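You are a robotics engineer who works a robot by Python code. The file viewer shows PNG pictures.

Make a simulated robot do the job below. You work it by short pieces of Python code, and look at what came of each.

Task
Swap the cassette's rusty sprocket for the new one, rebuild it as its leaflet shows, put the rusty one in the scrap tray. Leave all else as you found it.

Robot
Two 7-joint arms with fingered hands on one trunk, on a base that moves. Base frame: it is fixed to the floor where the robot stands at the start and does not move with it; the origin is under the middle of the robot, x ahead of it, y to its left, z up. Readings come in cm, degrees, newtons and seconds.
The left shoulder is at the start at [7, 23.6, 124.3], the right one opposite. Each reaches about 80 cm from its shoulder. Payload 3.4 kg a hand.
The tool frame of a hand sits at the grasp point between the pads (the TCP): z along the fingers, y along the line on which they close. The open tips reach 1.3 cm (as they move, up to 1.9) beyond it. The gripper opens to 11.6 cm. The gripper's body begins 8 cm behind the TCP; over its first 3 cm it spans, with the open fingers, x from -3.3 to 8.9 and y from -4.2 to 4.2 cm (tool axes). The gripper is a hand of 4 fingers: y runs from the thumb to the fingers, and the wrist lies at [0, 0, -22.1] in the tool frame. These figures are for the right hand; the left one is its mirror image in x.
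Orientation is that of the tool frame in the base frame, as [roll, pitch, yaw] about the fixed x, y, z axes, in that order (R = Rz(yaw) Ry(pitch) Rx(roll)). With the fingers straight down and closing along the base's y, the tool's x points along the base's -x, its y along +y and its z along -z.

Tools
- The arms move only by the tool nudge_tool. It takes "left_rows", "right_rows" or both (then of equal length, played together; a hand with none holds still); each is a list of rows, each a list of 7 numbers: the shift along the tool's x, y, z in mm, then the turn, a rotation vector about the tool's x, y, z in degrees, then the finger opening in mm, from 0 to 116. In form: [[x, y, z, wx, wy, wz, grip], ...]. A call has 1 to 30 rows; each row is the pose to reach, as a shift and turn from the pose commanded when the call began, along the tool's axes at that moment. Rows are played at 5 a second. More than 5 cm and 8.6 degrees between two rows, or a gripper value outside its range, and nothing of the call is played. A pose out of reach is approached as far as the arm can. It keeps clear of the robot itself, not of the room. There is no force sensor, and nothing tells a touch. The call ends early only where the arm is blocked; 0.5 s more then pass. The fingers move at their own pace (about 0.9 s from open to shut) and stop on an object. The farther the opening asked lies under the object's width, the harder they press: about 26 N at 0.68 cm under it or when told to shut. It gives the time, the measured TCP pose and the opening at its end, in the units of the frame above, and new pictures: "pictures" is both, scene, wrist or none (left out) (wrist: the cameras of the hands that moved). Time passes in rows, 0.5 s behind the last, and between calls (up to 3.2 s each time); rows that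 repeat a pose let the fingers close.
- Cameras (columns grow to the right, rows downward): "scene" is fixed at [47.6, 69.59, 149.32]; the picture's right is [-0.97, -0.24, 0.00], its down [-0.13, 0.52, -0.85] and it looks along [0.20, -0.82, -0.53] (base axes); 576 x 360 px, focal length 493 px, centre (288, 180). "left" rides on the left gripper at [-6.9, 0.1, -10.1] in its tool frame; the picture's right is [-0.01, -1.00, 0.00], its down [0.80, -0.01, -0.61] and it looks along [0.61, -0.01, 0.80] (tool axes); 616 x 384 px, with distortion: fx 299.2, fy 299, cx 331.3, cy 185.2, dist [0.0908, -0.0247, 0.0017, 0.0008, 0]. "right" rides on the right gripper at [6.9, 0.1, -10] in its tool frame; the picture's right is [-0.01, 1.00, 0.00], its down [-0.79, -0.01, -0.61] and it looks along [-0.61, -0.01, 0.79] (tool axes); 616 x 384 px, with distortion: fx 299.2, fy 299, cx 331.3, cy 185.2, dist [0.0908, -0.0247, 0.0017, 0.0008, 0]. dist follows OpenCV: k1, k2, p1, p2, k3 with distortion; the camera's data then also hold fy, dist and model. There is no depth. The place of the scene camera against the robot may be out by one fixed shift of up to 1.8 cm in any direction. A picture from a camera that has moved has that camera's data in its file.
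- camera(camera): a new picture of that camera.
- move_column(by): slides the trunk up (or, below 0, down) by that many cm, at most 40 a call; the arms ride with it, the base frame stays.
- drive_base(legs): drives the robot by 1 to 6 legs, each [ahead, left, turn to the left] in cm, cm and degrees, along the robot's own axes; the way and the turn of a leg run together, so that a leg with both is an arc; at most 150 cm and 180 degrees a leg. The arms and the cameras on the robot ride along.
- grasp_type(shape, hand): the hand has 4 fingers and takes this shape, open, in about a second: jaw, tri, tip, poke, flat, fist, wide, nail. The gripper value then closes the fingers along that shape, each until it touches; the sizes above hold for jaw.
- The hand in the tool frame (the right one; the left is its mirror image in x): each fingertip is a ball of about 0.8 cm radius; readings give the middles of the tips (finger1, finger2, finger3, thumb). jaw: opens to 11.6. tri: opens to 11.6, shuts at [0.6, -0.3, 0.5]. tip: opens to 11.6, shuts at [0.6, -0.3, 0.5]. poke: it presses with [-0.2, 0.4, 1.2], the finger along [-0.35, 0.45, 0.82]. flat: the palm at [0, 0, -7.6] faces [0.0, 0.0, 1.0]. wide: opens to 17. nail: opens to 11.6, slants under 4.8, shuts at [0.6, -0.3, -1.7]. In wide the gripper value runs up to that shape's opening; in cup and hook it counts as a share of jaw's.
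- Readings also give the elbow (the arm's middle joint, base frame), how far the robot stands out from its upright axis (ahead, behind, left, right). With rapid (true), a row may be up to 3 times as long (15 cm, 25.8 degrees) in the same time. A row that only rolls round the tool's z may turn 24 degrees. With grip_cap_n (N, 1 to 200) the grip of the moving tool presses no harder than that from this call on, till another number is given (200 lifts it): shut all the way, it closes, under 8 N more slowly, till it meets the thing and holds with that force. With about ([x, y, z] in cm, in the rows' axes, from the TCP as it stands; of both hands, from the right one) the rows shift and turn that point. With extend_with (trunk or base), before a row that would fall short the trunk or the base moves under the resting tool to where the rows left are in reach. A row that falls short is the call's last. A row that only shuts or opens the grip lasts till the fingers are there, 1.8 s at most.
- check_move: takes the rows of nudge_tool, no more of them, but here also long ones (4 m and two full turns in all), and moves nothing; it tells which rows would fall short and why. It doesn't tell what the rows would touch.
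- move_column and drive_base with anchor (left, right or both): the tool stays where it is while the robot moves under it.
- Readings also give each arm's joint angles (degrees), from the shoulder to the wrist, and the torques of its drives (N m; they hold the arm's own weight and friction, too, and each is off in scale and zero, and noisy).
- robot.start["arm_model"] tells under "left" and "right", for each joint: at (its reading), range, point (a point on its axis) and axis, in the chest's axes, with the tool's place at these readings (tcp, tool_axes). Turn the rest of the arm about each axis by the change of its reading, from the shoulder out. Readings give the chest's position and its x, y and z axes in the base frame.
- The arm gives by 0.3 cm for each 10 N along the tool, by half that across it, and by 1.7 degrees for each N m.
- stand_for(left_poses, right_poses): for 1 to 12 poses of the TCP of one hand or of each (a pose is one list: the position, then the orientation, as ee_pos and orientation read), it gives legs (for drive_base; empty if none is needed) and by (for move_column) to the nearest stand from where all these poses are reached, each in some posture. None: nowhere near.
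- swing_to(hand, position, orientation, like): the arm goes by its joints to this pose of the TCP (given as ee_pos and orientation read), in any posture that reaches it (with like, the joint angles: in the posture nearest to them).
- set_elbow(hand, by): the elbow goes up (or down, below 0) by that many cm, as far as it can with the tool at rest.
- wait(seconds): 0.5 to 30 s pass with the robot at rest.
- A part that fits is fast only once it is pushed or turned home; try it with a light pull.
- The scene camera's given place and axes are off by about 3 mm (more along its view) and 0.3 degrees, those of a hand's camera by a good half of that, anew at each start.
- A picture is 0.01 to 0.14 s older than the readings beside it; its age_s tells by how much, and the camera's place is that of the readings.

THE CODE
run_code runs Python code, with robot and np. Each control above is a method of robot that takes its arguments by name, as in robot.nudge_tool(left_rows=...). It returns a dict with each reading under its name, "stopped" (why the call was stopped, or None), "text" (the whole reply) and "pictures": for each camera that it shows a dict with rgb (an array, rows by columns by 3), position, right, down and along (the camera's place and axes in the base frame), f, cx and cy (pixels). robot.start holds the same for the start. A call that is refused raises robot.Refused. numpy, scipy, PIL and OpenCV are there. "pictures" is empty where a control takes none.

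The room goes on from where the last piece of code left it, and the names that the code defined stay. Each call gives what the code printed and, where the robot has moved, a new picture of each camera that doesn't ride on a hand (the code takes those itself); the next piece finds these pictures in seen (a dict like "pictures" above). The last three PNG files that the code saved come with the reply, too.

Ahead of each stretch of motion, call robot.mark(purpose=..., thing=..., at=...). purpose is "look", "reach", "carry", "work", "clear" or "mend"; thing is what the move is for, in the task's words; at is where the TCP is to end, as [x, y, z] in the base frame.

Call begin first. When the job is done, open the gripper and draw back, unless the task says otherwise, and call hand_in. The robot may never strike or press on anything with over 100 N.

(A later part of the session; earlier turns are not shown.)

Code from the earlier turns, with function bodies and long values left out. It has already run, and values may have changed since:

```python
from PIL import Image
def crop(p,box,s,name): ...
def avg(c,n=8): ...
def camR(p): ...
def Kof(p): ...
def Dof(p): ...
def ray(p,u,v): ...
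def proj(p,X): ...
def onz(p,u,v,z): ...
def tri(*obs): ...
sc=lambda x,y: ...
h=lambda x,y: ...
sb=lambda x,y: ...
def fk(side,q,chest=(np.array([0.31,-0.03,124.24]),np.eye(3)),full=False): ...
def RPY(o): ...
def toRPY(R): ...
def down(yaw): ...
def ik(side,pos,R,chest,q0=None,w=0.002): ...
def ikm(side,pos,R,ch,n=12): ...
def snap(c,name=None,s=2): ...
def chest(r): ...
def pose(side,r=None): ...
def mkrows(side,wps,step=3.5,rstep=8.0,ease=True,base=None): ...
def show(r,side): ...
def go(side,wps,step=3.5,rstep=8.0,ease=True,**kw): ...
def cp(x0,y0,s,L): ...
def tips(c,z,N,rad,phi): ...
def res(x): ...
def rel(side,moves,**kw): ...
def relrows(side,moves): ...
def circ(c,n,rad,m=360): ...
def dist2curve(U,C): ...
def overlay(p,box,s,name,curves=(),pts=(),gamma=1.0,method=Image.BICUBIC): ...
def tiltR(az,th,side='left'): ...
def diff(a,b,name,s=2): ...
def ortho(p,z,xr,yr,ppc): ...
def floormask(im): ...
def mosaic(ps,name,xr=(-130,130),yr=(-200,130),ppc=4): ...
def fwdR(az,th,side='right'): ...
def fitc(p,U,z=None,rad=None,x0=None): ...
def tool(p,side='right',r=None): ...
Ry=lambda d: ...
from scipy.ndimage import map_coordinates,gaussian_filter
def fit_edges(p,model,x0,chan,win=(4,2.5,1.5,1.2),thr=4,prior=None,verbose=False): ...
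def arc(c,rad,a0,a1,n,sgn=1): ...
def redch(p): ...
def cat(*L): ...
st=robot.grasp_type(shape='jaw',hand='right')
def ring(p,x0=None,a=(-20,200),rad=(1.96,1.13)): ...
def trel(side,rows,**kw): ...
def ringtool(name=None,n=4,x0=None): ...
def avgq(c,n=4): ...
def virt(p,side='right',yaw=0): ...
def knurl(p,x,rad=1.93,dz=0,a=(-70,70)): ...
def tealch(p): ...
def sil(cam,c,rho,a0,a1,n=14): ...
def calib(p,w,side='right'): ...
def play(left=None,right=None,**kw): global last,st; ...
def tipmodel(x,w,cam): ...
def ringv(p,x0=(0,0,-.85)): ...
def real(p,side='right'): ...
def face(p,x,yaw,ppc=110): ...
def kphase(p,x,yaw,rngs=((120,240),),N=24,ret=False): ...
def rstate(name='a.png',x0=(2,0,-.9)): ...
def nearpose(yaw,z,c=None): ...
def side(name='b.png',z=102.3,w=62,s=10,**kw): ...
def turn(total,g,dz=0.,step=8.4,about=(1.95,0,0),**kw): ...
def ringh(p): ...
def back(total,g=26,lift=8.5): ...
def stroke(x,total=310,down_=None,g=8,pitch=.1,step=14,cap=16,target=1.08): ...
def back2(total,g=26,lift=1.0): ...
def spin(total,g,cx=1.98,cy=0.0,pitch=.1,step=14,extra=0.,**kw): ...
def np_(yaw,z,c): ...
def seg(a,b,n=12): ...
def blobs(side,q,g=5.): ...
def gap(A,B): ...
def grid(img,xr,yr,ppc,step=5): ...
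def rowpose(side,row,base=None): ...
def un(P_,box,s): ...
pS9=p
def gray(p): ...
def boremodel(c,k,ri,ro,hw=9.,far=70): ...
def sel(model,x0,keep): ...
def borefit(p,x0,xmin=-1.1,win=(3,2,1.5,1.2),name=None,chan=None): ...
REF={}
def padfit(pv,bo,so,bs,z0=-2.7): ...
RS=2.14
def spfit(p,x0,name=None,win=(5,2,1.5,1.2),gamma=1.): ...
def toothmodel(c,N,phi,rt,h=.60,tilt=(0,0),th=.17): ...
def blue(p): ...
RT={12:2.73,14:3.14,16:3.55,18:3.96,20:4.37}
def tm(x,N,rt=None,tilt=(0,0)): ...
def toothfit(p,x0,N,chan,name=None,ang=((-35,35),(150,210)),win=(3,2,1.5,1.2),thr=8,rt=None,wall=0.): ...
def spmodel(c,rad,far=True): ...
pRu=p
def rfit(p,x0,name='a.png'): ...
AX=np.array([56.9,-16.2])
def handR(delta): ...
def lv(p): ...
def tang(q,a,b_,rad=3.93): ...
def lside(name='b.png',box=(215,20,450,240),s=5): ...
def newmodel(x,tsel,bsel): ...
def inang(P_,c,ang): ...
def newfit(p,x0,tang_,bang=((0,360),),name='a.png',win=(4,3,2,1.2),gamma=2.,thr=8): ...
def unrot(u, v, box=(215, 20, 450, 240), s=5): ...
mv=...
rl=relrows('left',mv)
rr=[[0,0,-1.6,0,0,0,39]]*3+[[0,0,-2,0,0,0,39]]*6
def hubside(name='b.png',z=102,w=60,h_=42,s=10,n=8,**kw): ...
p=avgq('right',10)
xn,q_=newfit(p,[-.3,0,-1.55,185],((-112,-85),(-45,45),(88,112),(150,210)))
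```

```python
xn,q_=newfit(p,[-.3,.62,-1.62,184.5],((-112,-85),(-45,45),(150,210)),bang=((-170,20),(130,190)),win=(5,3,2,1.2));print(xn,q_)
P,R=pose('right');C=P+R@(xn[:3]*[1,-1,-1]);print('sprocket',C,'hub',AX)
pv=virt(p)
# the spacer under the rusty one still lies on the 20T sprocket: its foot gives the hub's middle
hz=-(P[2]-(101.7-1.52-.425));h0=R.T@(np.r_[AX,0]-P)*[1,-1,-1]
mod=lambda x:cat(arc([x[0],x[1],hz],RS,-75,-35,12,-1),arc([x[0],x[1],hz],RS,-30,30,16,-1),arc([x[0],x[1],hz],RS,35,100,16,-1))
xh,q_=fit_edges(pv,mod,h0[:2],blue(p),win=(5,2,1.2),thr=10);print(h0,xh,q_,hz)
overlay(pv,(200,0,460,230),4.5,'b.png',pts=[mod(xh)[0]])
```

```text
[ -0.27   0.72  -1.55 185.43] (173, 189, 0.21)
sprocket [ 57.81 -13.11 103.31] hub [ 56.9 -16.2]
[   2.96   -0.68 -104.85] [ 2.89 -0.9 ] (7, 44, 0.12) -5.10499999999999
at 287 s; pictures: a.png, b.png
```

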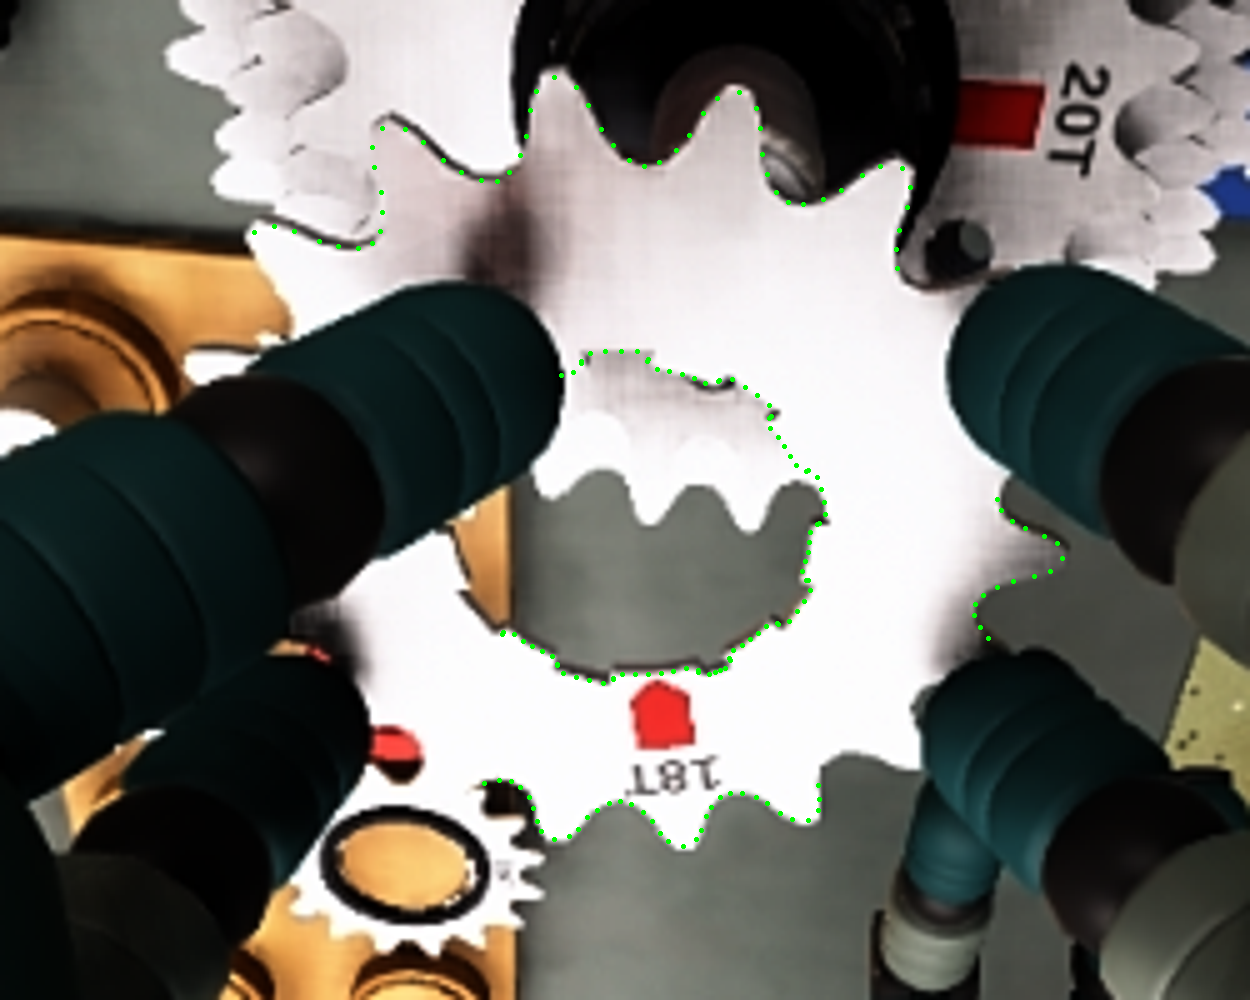

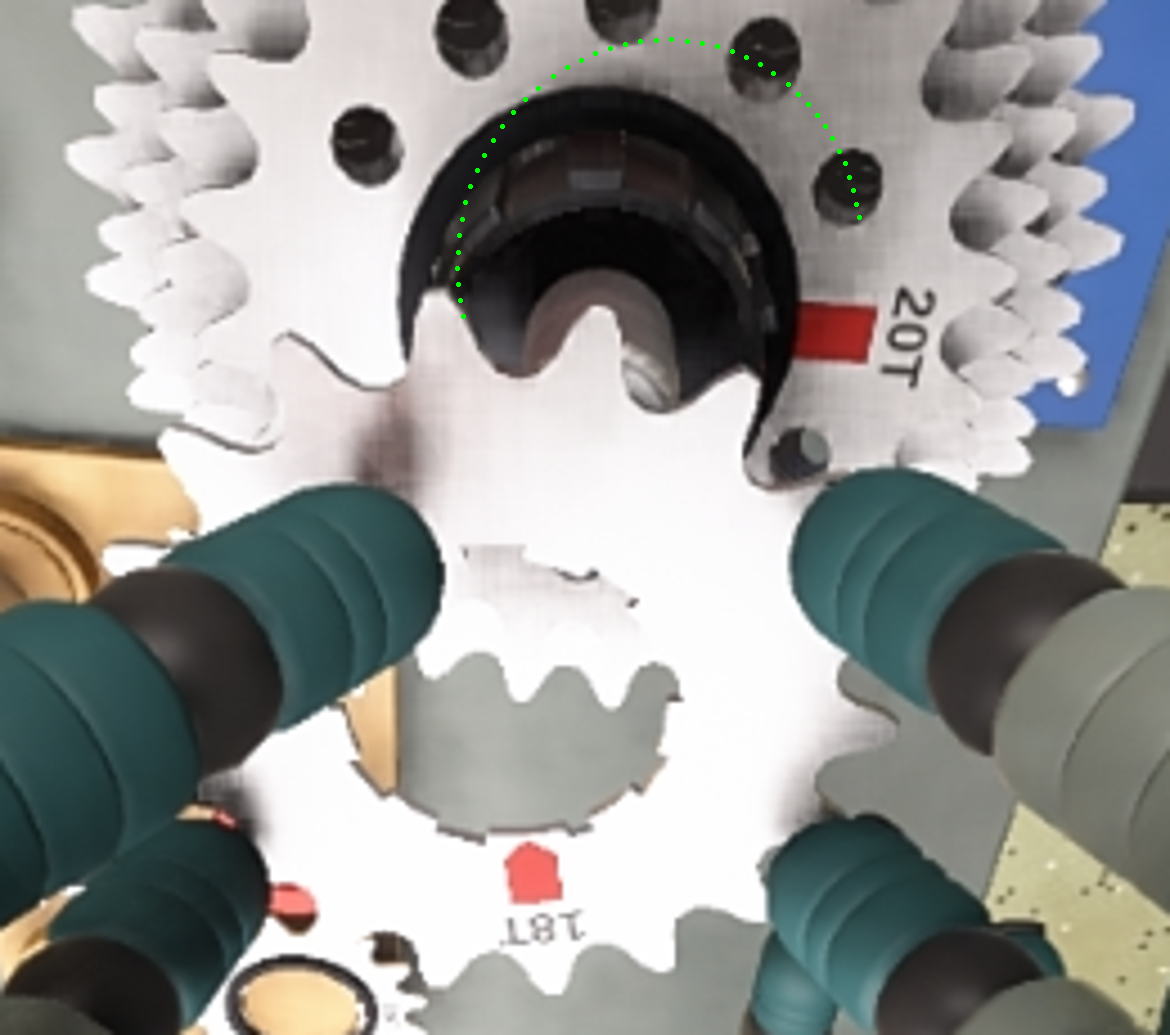

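```python
h0=R.T@(np.r_[AX,P[2]+hz]-P)*[1,-1,-1]
xh,q_=fit_edges(pv,mod,[2.5,-.1],blue(p),win=(7,3,1.2),thr=10);print(h0,xh,q_)
xh3,q_=fit_edges(pv,lambda x:cat(arc(x,RS,-100,80,50,-1)),[*xh,hz],blue(p),win=(2,1.2),thr=10);print(xh3,q_)
overlay(pv,(200,0,460,230),4.5,'b.png',pts=[mod(xh)[0]])
```

```text
[ 2.79 -0.33 -5.1 ] [ 2.53 -0.25] (44, 44, 0.15)
[ 2.55 -0.26 -4.89] (50, 50, 0.15)
at 287 s; pictures: b.png
```

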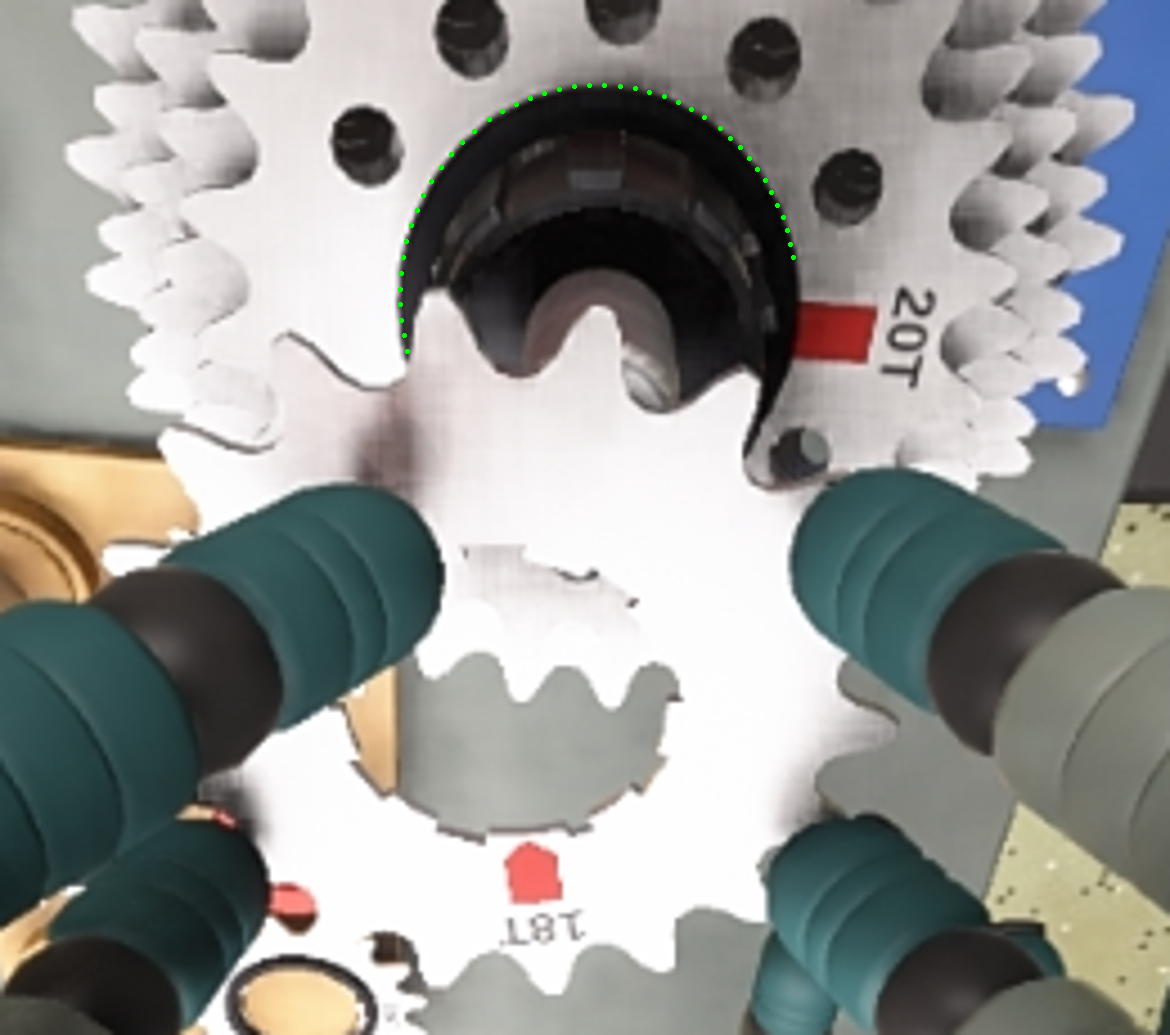

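```python
robot.mark(purpose='carry',thing='new sprocket',at=[56.2,-16.3,104.1])
rows=[[28.1*f,9.7*f,z_,0,0,0,39] for f,z_ in((.1,0),(.3,0),(.55,0),(.8,0),(.96,1),(1,4),(1,7.5))]
trel('right',rows)
pl=hubside(w=85,h_=55,s=7)
p=avgq('right',10);xn,q_=newfit(p,xn,((-112,-85),(-45,45),(150,210)),bang=((-170,20),(130,190)),win=(5,3,2,1.2));print(xn,q_)
```

```text
right t 288.8 pos [56.05, -16.27, 104.08] ori [-179.9, -0.1, -87.7] w 4.3 q [111.1, 46.9, -109.6, 131.7, -82.1, 77.7, 79.1] stopped None
   tips [[1.84, 2.66, 0.42], [-1.84, 2.67, 0.33], [-1.94, -3.96, 0.53], [1.9, -2.29, 0.15]] tq [9.95, -1.34, 8.13, -0.79, -0.22, -0.01, 0.09]
[ -0.26   0.75  -1.55 185.39] (172, 189, 0.21)
at 289 s; pictures: scene, b.png, a.png
```

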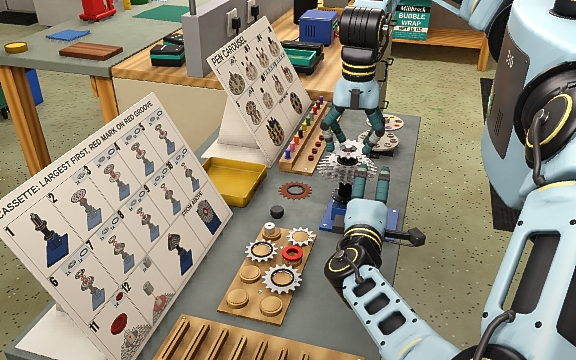

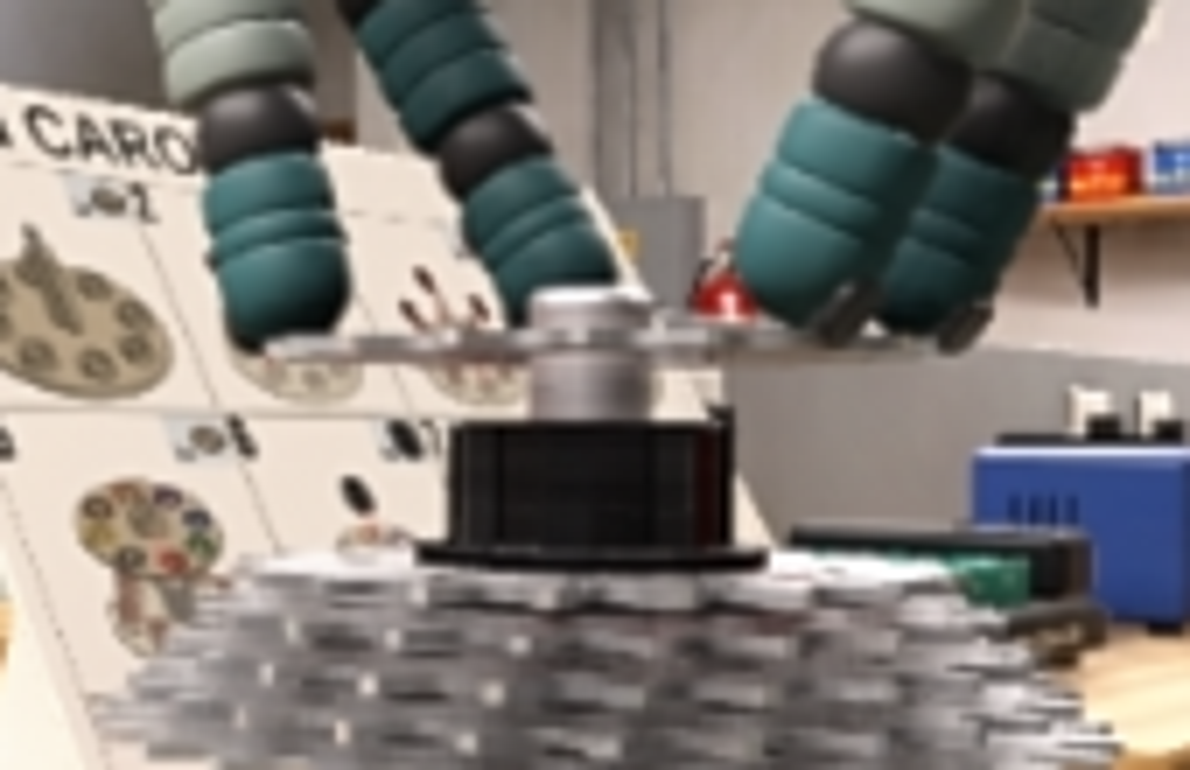

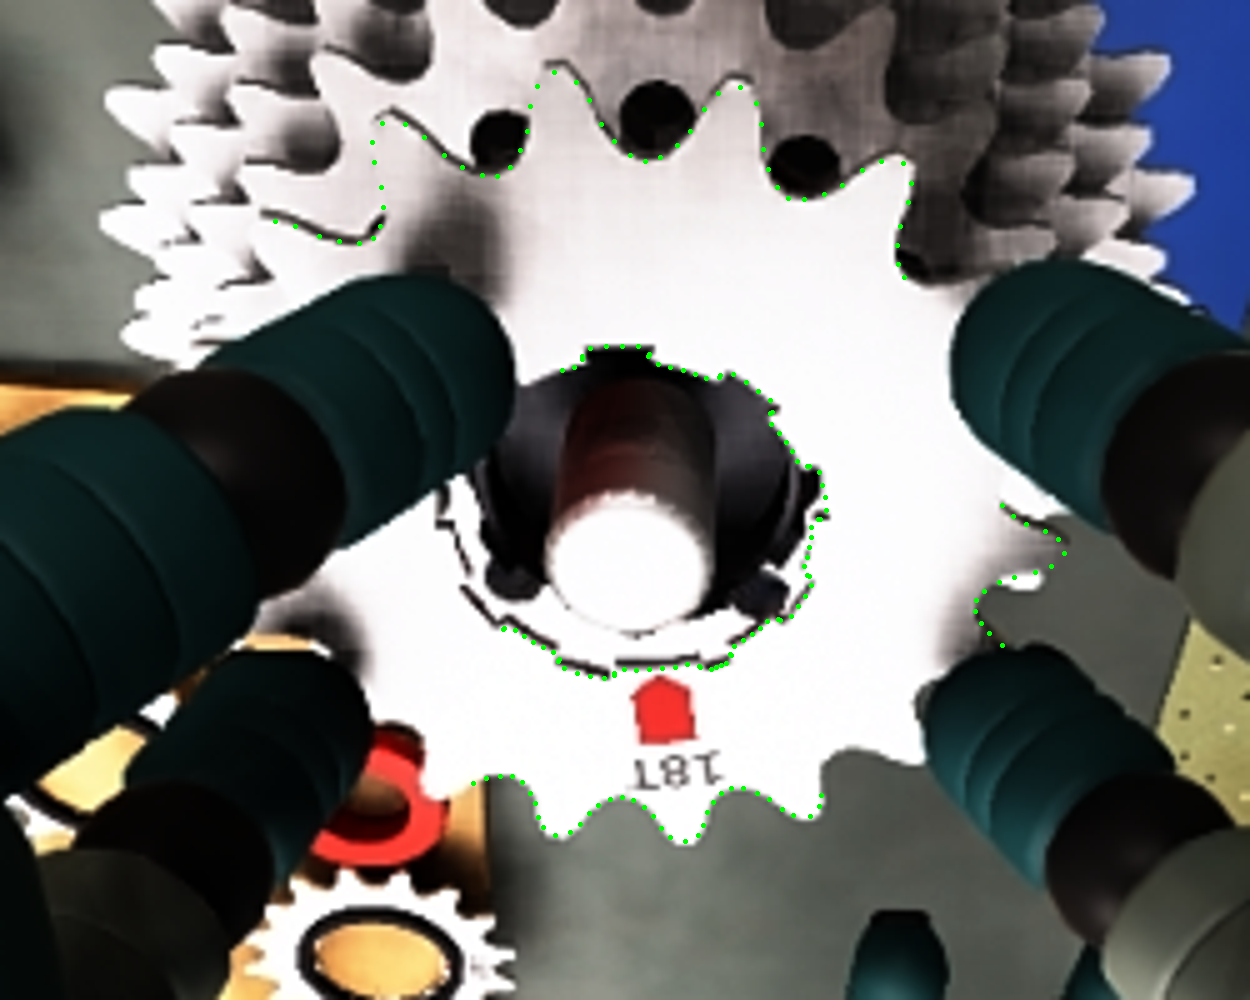

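```python
robot.mark(purpose='work',thing='new sprocket',at=[57.0,-16.9,103.6])
tot=177.4-(st['right_orientation'][2]+xn[3]);print(tot)
n=12;w=np.ones(n);w[0]=w[-1]=.5;A=np.cumsum(w)/w.sum()
trel('right',[[0,0,4.5*a,0,0,-tot*a,39] for a in A],about=[xn[0]+.05,-xn[1],0])
pl=hubside(w=70,h_=45,s=9)
p=avgq('right',10);xn,q_=newfit(p,xn,((-112,-85),(-45,45),(150,210)),bang=((-170,20),(130,190)),win=(5,3,2,1.2),gamma=.8);print(xn,q_)
```

```text
79.70667744574861
right t 291.9 pos [57.01, -16.84, 103.62] ori [180.0, -0.1, -7.7] w 4.47 q [107.8, 48.1, -107.6, 130.1, -83.7, 79.3, -2.8] stopped None
   tips [[1.88, 3.22, 0.51], [-1.82, 3.38, 0.48], [-1.89, -3.29, 0.48], [1.99, -2.8, 0.59]] tq [9.96, -1.22, 8.29, -0.62, -0.17, 0.03, 0.01]
[ -0.6    0.68  -2.06 183.67] (38, 189, 0.29)
at 292 s; pictures: scene, b.png, a.png
```

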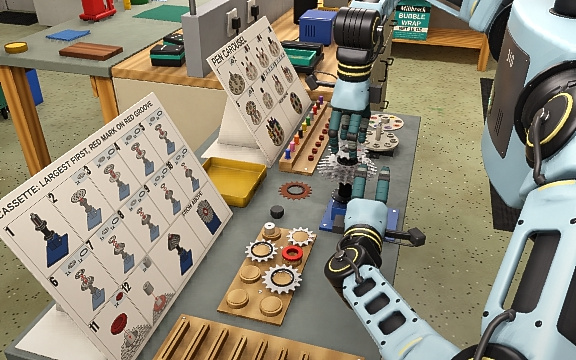

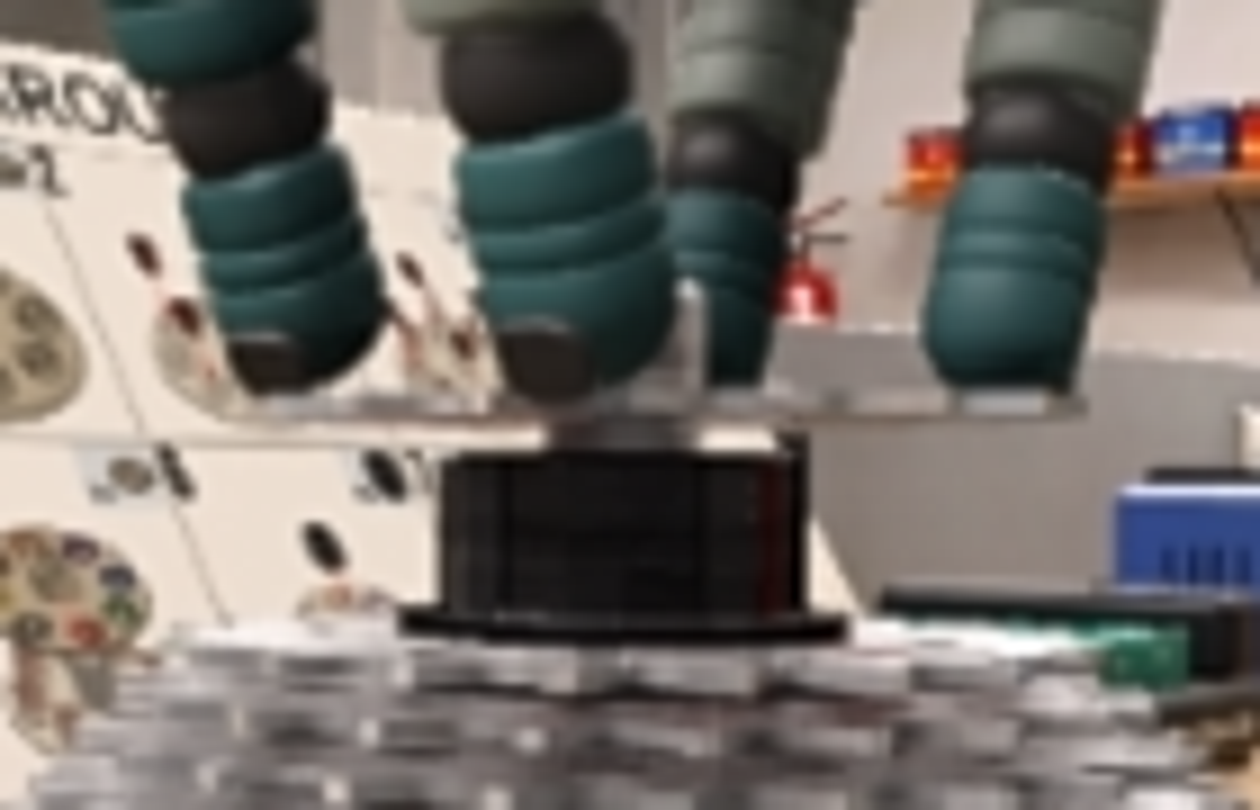

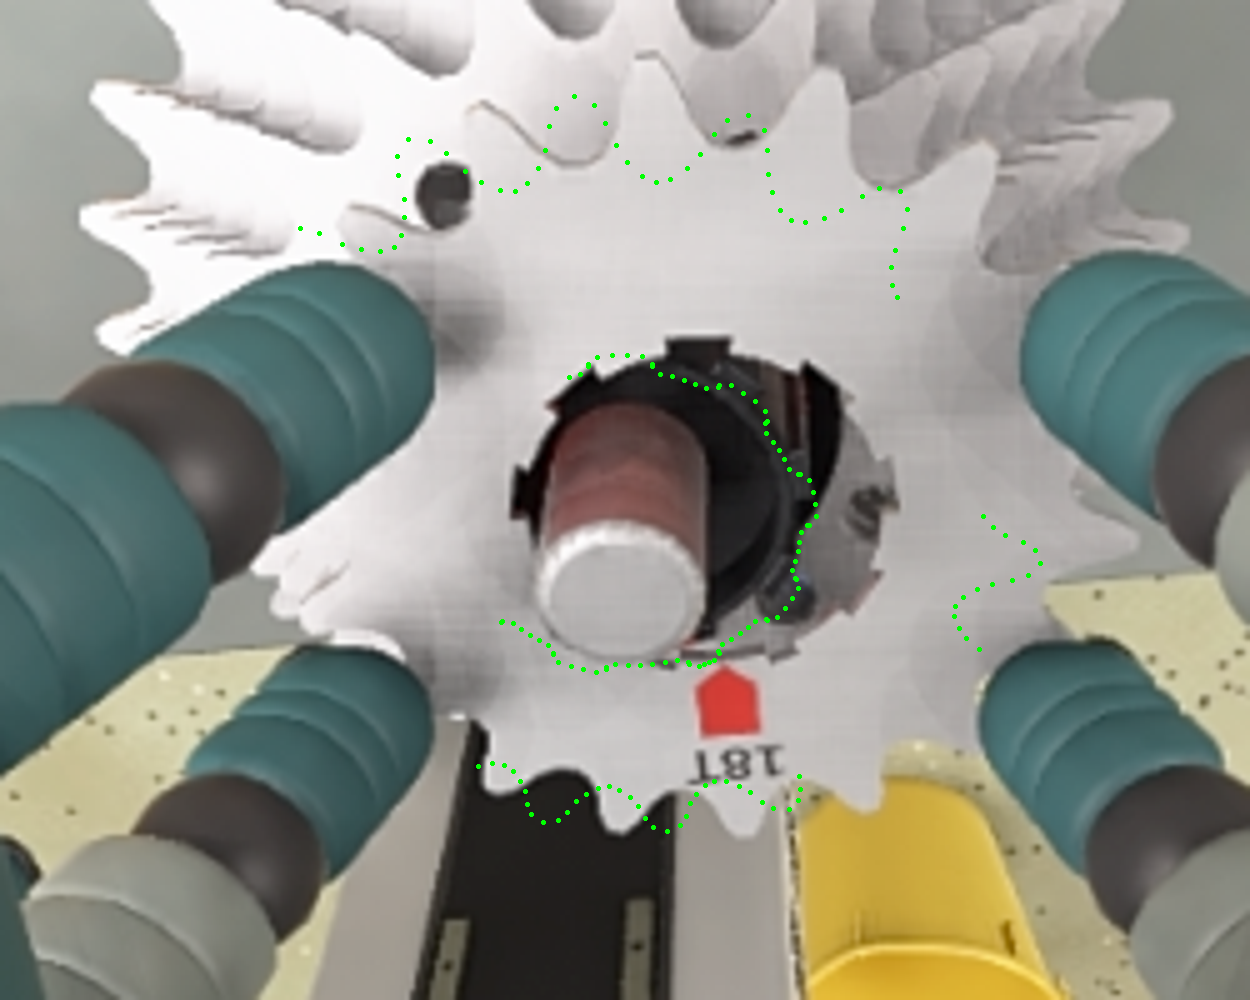

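```python
pNow=p
RT[28]=6.02
def hubmodel(x,rt,m=None):
    """x: middle (x,y), level of the 18T seat's top, key direction"""
    P_,Nn,F_=tm([x[0],x[1],x[2]-5*.425,x[3]],28,rt);P_[F_,2]-=.17
    return (P_,Nn) if m is None else (P_[m],Nn[m])
def hubsel(p,x,rt,ang=((-80,80),)):
    pv=virt(p);P_,Nn=hubmodel(x,rt);m=inang(P_,x,ang);U=proj(pv,P_+Nn*.22);Ui=proj(pv,P_-Nn*.1)
    a=p['rgb'].astype(float);g=lambda U:np.stack([map_coordinates(a[...,k],[U[:,1],U[:,0]],order=1,mode='nearest') for k in range(3)],1)
    o,i=g(U),g(Ui)
    table=(np.abs(o[:,1]-o[:,2])<14)&(o[:,1]>o[:,0]-1)&(o[:,1]>70)&(o[:,1]<190)|(o[:,2]>o[:,0]+50)
    return m&table&(U[:,1]>3)&(i[:,0]>o[:,0]+20)
def hubfit(p,x0,free_rt=False,name=None,fixz=False):
    pv=virt(p);x=np.array(x0,float);ch=p['rgb'][...,0].astype(float)
    for w in ((5,3),(2,1.5,1.2)):
        m=hubsel(p,x,RT[28])
        if free_rt:
            y,q_=fit_edges(pv,lambda y:hubmodel([y[0],y[1],x[2],y[2]],y[3],m),[x[0],x[1],x[3],RT[28]],ch,win=w,thr=8);x=np.array([y[0],y[1],x[2],y[2]]);RT[28]=y[3]
        elif fixz:
            y,q_=fit_edges(pv,lambda y:hubmodel([y[0],y[1],x[2],y[2]],RT[28],m),x[[0,1,3]],ch,win=w,thr=8);x=np.array([y[0],y[1],x[2],y[2]])
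        else: x,q_=fit_edges(pv,lambda y:hubmodel(y,RT[28],m),x,ch,win=w,thr=8)
    if name:overlay(pv,(190,0,470,200),4.5,name,pts=[hubmodel(x,RT[28],m)[0]],gamma=.8)
    return x,q_
np.set_printoptions(precision=3,suppress=True)
print(hubfit(REF['R_seat'][0],[-.08,.03,-1.51,180.1],True,'a.png'),RT[28])
print('pRu',hubfit(pRu,[-.03,.285,-2.1,180.1]),'expect -0.03 .285 -2.1 180.08')
print('Rup',hubfit(REF['R_up'][0],[-.08,.03,-3.1,180.1],name='b.png'))
for k,z in(('S9_seat',-1.41-3*.425),('S8_seat',-1.41-2*.425),('S7_seat',-1.44-.425)):print(k,hubfit(REF[k][0],[*REF[k][2][:2],z,87.4]),REF[k][2],z)
print('pS9',hubfit(pS9,[-.22,.03,-3.91-1.275,87.4],name='c.png'),'expect -.22 .03 -5.185 87.44')
```

```text
(array([ -0.1  ,   0.001,  -1.51 , 180.358]), (81, 101, 0.26)) 6.0123816553591904
pRu (array([ -0.053,   0.28 ,  -2.138, 180.188]), (86, 101, 0.29)) expect -0.03 .285 -2.1 180.08
Rup (array([ -0.134,   0.016,  -3.092, 180.176]), (93, 103, 0.27))
S9_seat (array([-0.007,  0.049, -2.73 , 87.582]), (62, 78, 0.35)) [ 0.04   0.02  -1.41  86.657] -2.6849999999999996
S8_seat (array([-0.047,  0.054, -2.285, 87.636]), (65, 79, 0.38)) [-0.026  0.034 -1.41 ] -2.26
S7_seat (array([ 0.057,  0.022, -1.885, 87.659]), (62, 76, 0.34)) [ 0.117  0.008 -1.442] -1.865
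pS9 (array([-0.262,  0.048, -5.258, 87.609]), (64, 77, 0.25)) expect -.22 .03 -5.185 87.44
at 292 s; pictures: a.png, b.png, c.png
```

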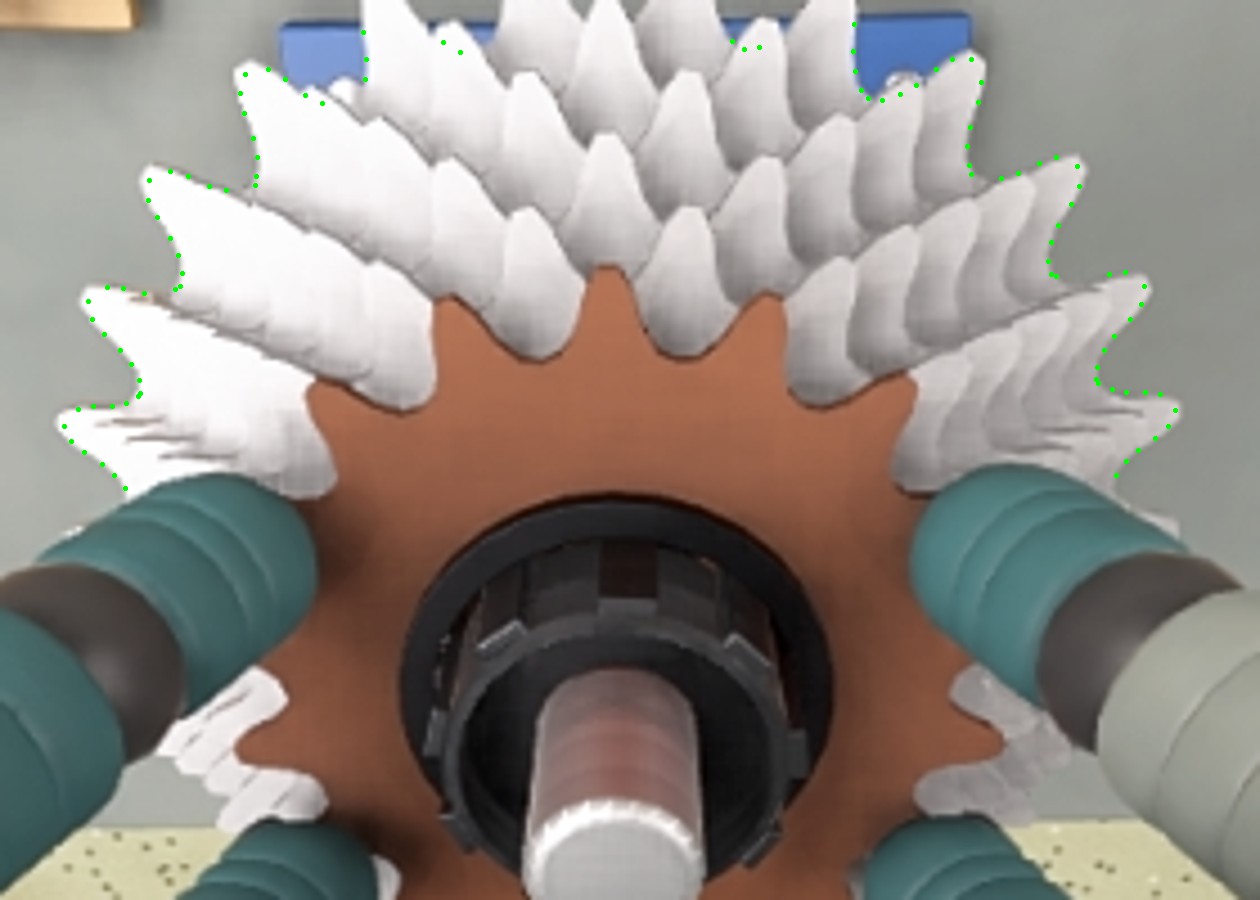

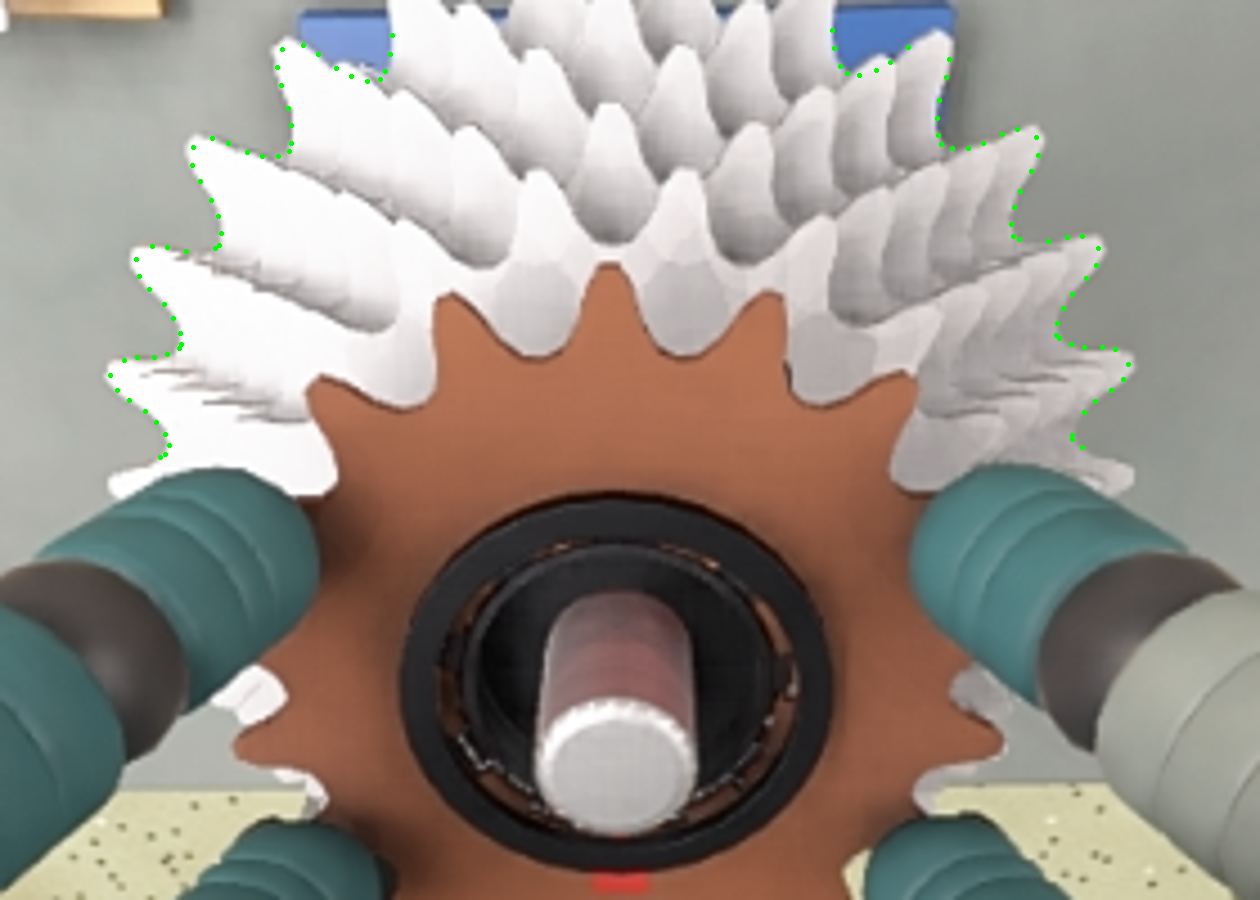

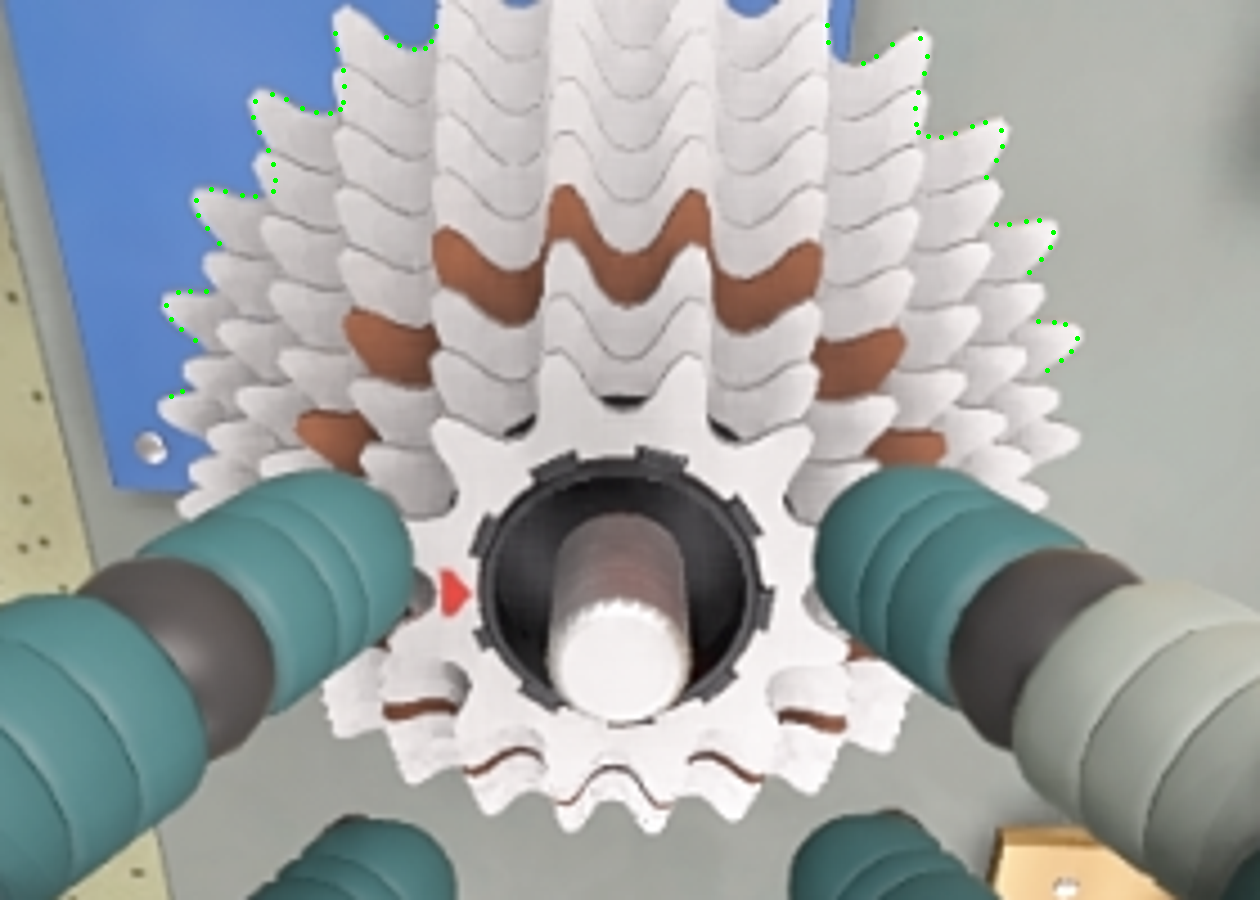

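```python
p=pNow
xn,q_=newfit(p,[-.2,0.0,-1.55,185.2],((-108,-95),(-45,45),(150,210)),win=(5,3,2,1.2),gamma=1.3);print(xn,q_)
print(borefit(p,xn,xmin=-2))
xh,q_=hubfit(p,[-.2,.72,-3.5,185.2],name='b.png');print(xh,q_)
```

```text
[ -0.232  -0.044  -1.634 185.54 ] (191, 215, 0.21)
(array([ -0.23 ,  -0.045,  -1.643, 184.549]), (101, 118, 0.11))
[ -0.44    0.694  -3.529 185.281] (98, 116, 0.21)
at 292 s; pictures: a.png, b.png
```

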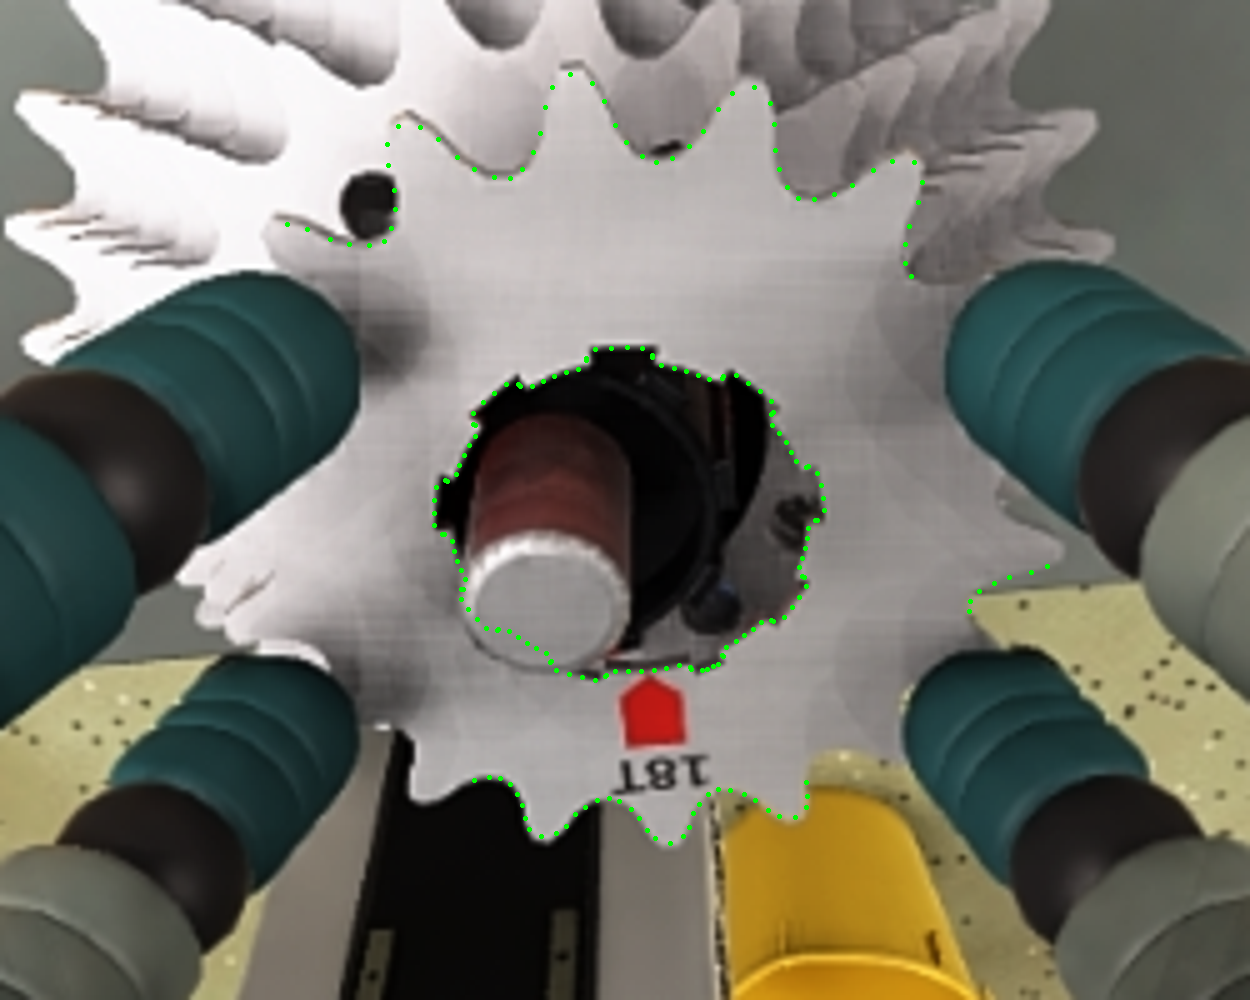

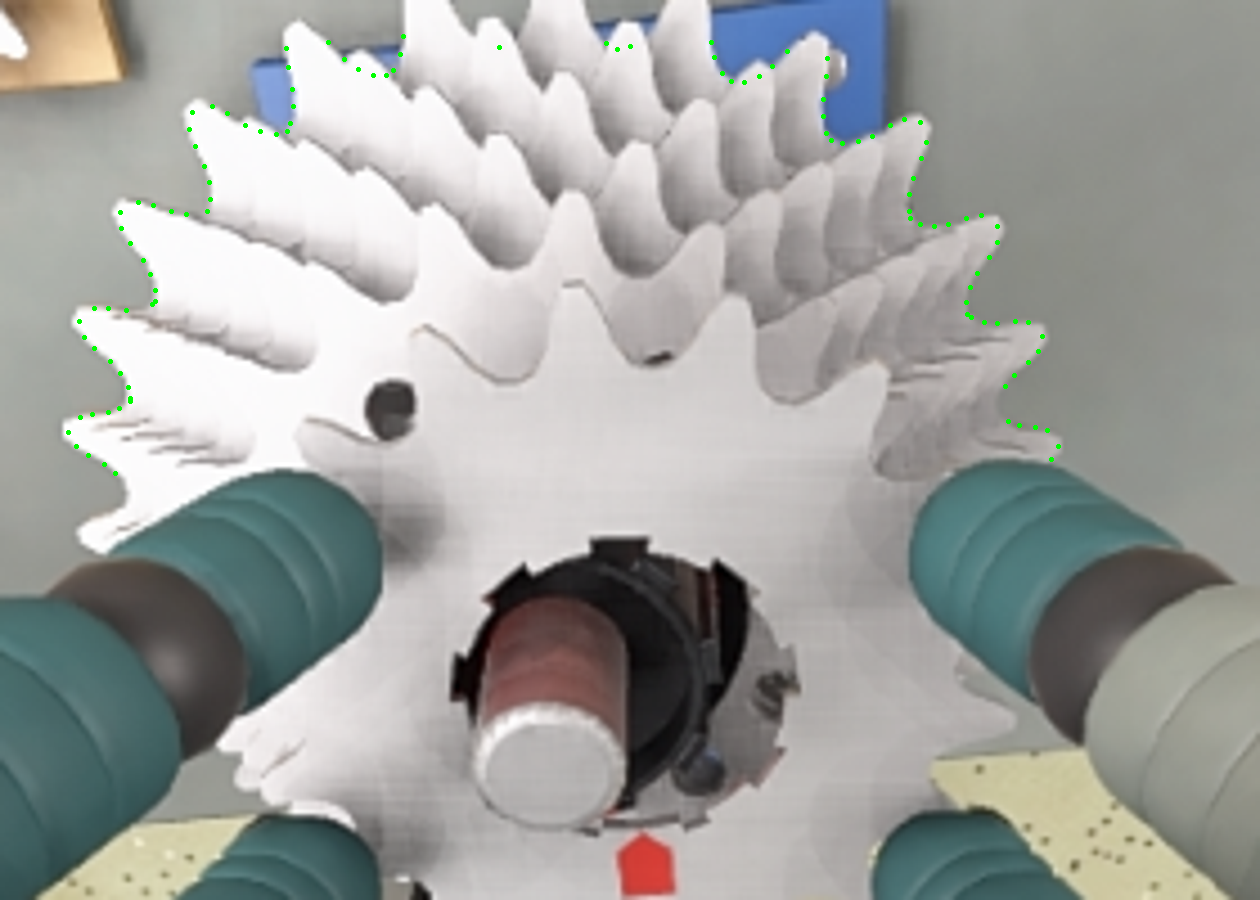

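```python
def align(xp,xh,bias=(.035,0,-.15)):
    return (xh[0]+bias[0]-xp[0])*10,-(xh[1]+bias[1]-xp[1])*10,-(xh[3]+bias[2]-xp[3])
dx,dy,da=align(xn,xh);print(dx,dy,da)
robot.mark(purpose='carry',thing='new sprocket',at=[56.95,-16.1,101.9])
trel('right',[[dx*.6,dy*.6,.3,0,0,da*.6,39],[dx,dy,1,0,0,da,39]])
pl=hubside(w=70,h_=45,s=9)
p=avgq('right',10);xn,q_=newfit(p,xn,((-108,-95),(-45,45),(150,210)),bang=((-150,150),),gamma=.8);print(xn,q_)
xh,q_=hubfit(p,[xh[0]-dx/10,xh[1]+dy/10,xh[2]+.1,xh[3]+da]);print(xh,q_,align(xn,xh))
```

```text
-1.733050457580951 -7.374749437243519 0.40956657655445383
right t 293.0 pos [56.93, -16.04, 103.51] ori [179.9, 0.0, -8.1] w 4.43 q [107.4, 46.4, -107.3, 129.6, -83.7, 79.0, -0.9] stopped None
   tips [[1.88, 3.13, 0.48], [-1.92, 3.16, 0.47], [-1.87, -3.49, 0.54], [1.86, -2.69, 0.53]] tq [10.4, -0.77, 8.52, -0.58, -0.25, -0.05, 0.06]
[ -0.216   0.176  -1.591 185.523] (187, 195, 0.2)
[ -0.205  -0.076  -3.376 185.84 ] (93, 107, 0.29) (np.float64(0.467284049290585), np.float64(2.5227609923848204), np.float64(-0.16751061903687514))
at 293 s; pictures: scene, b.png, a.png
```

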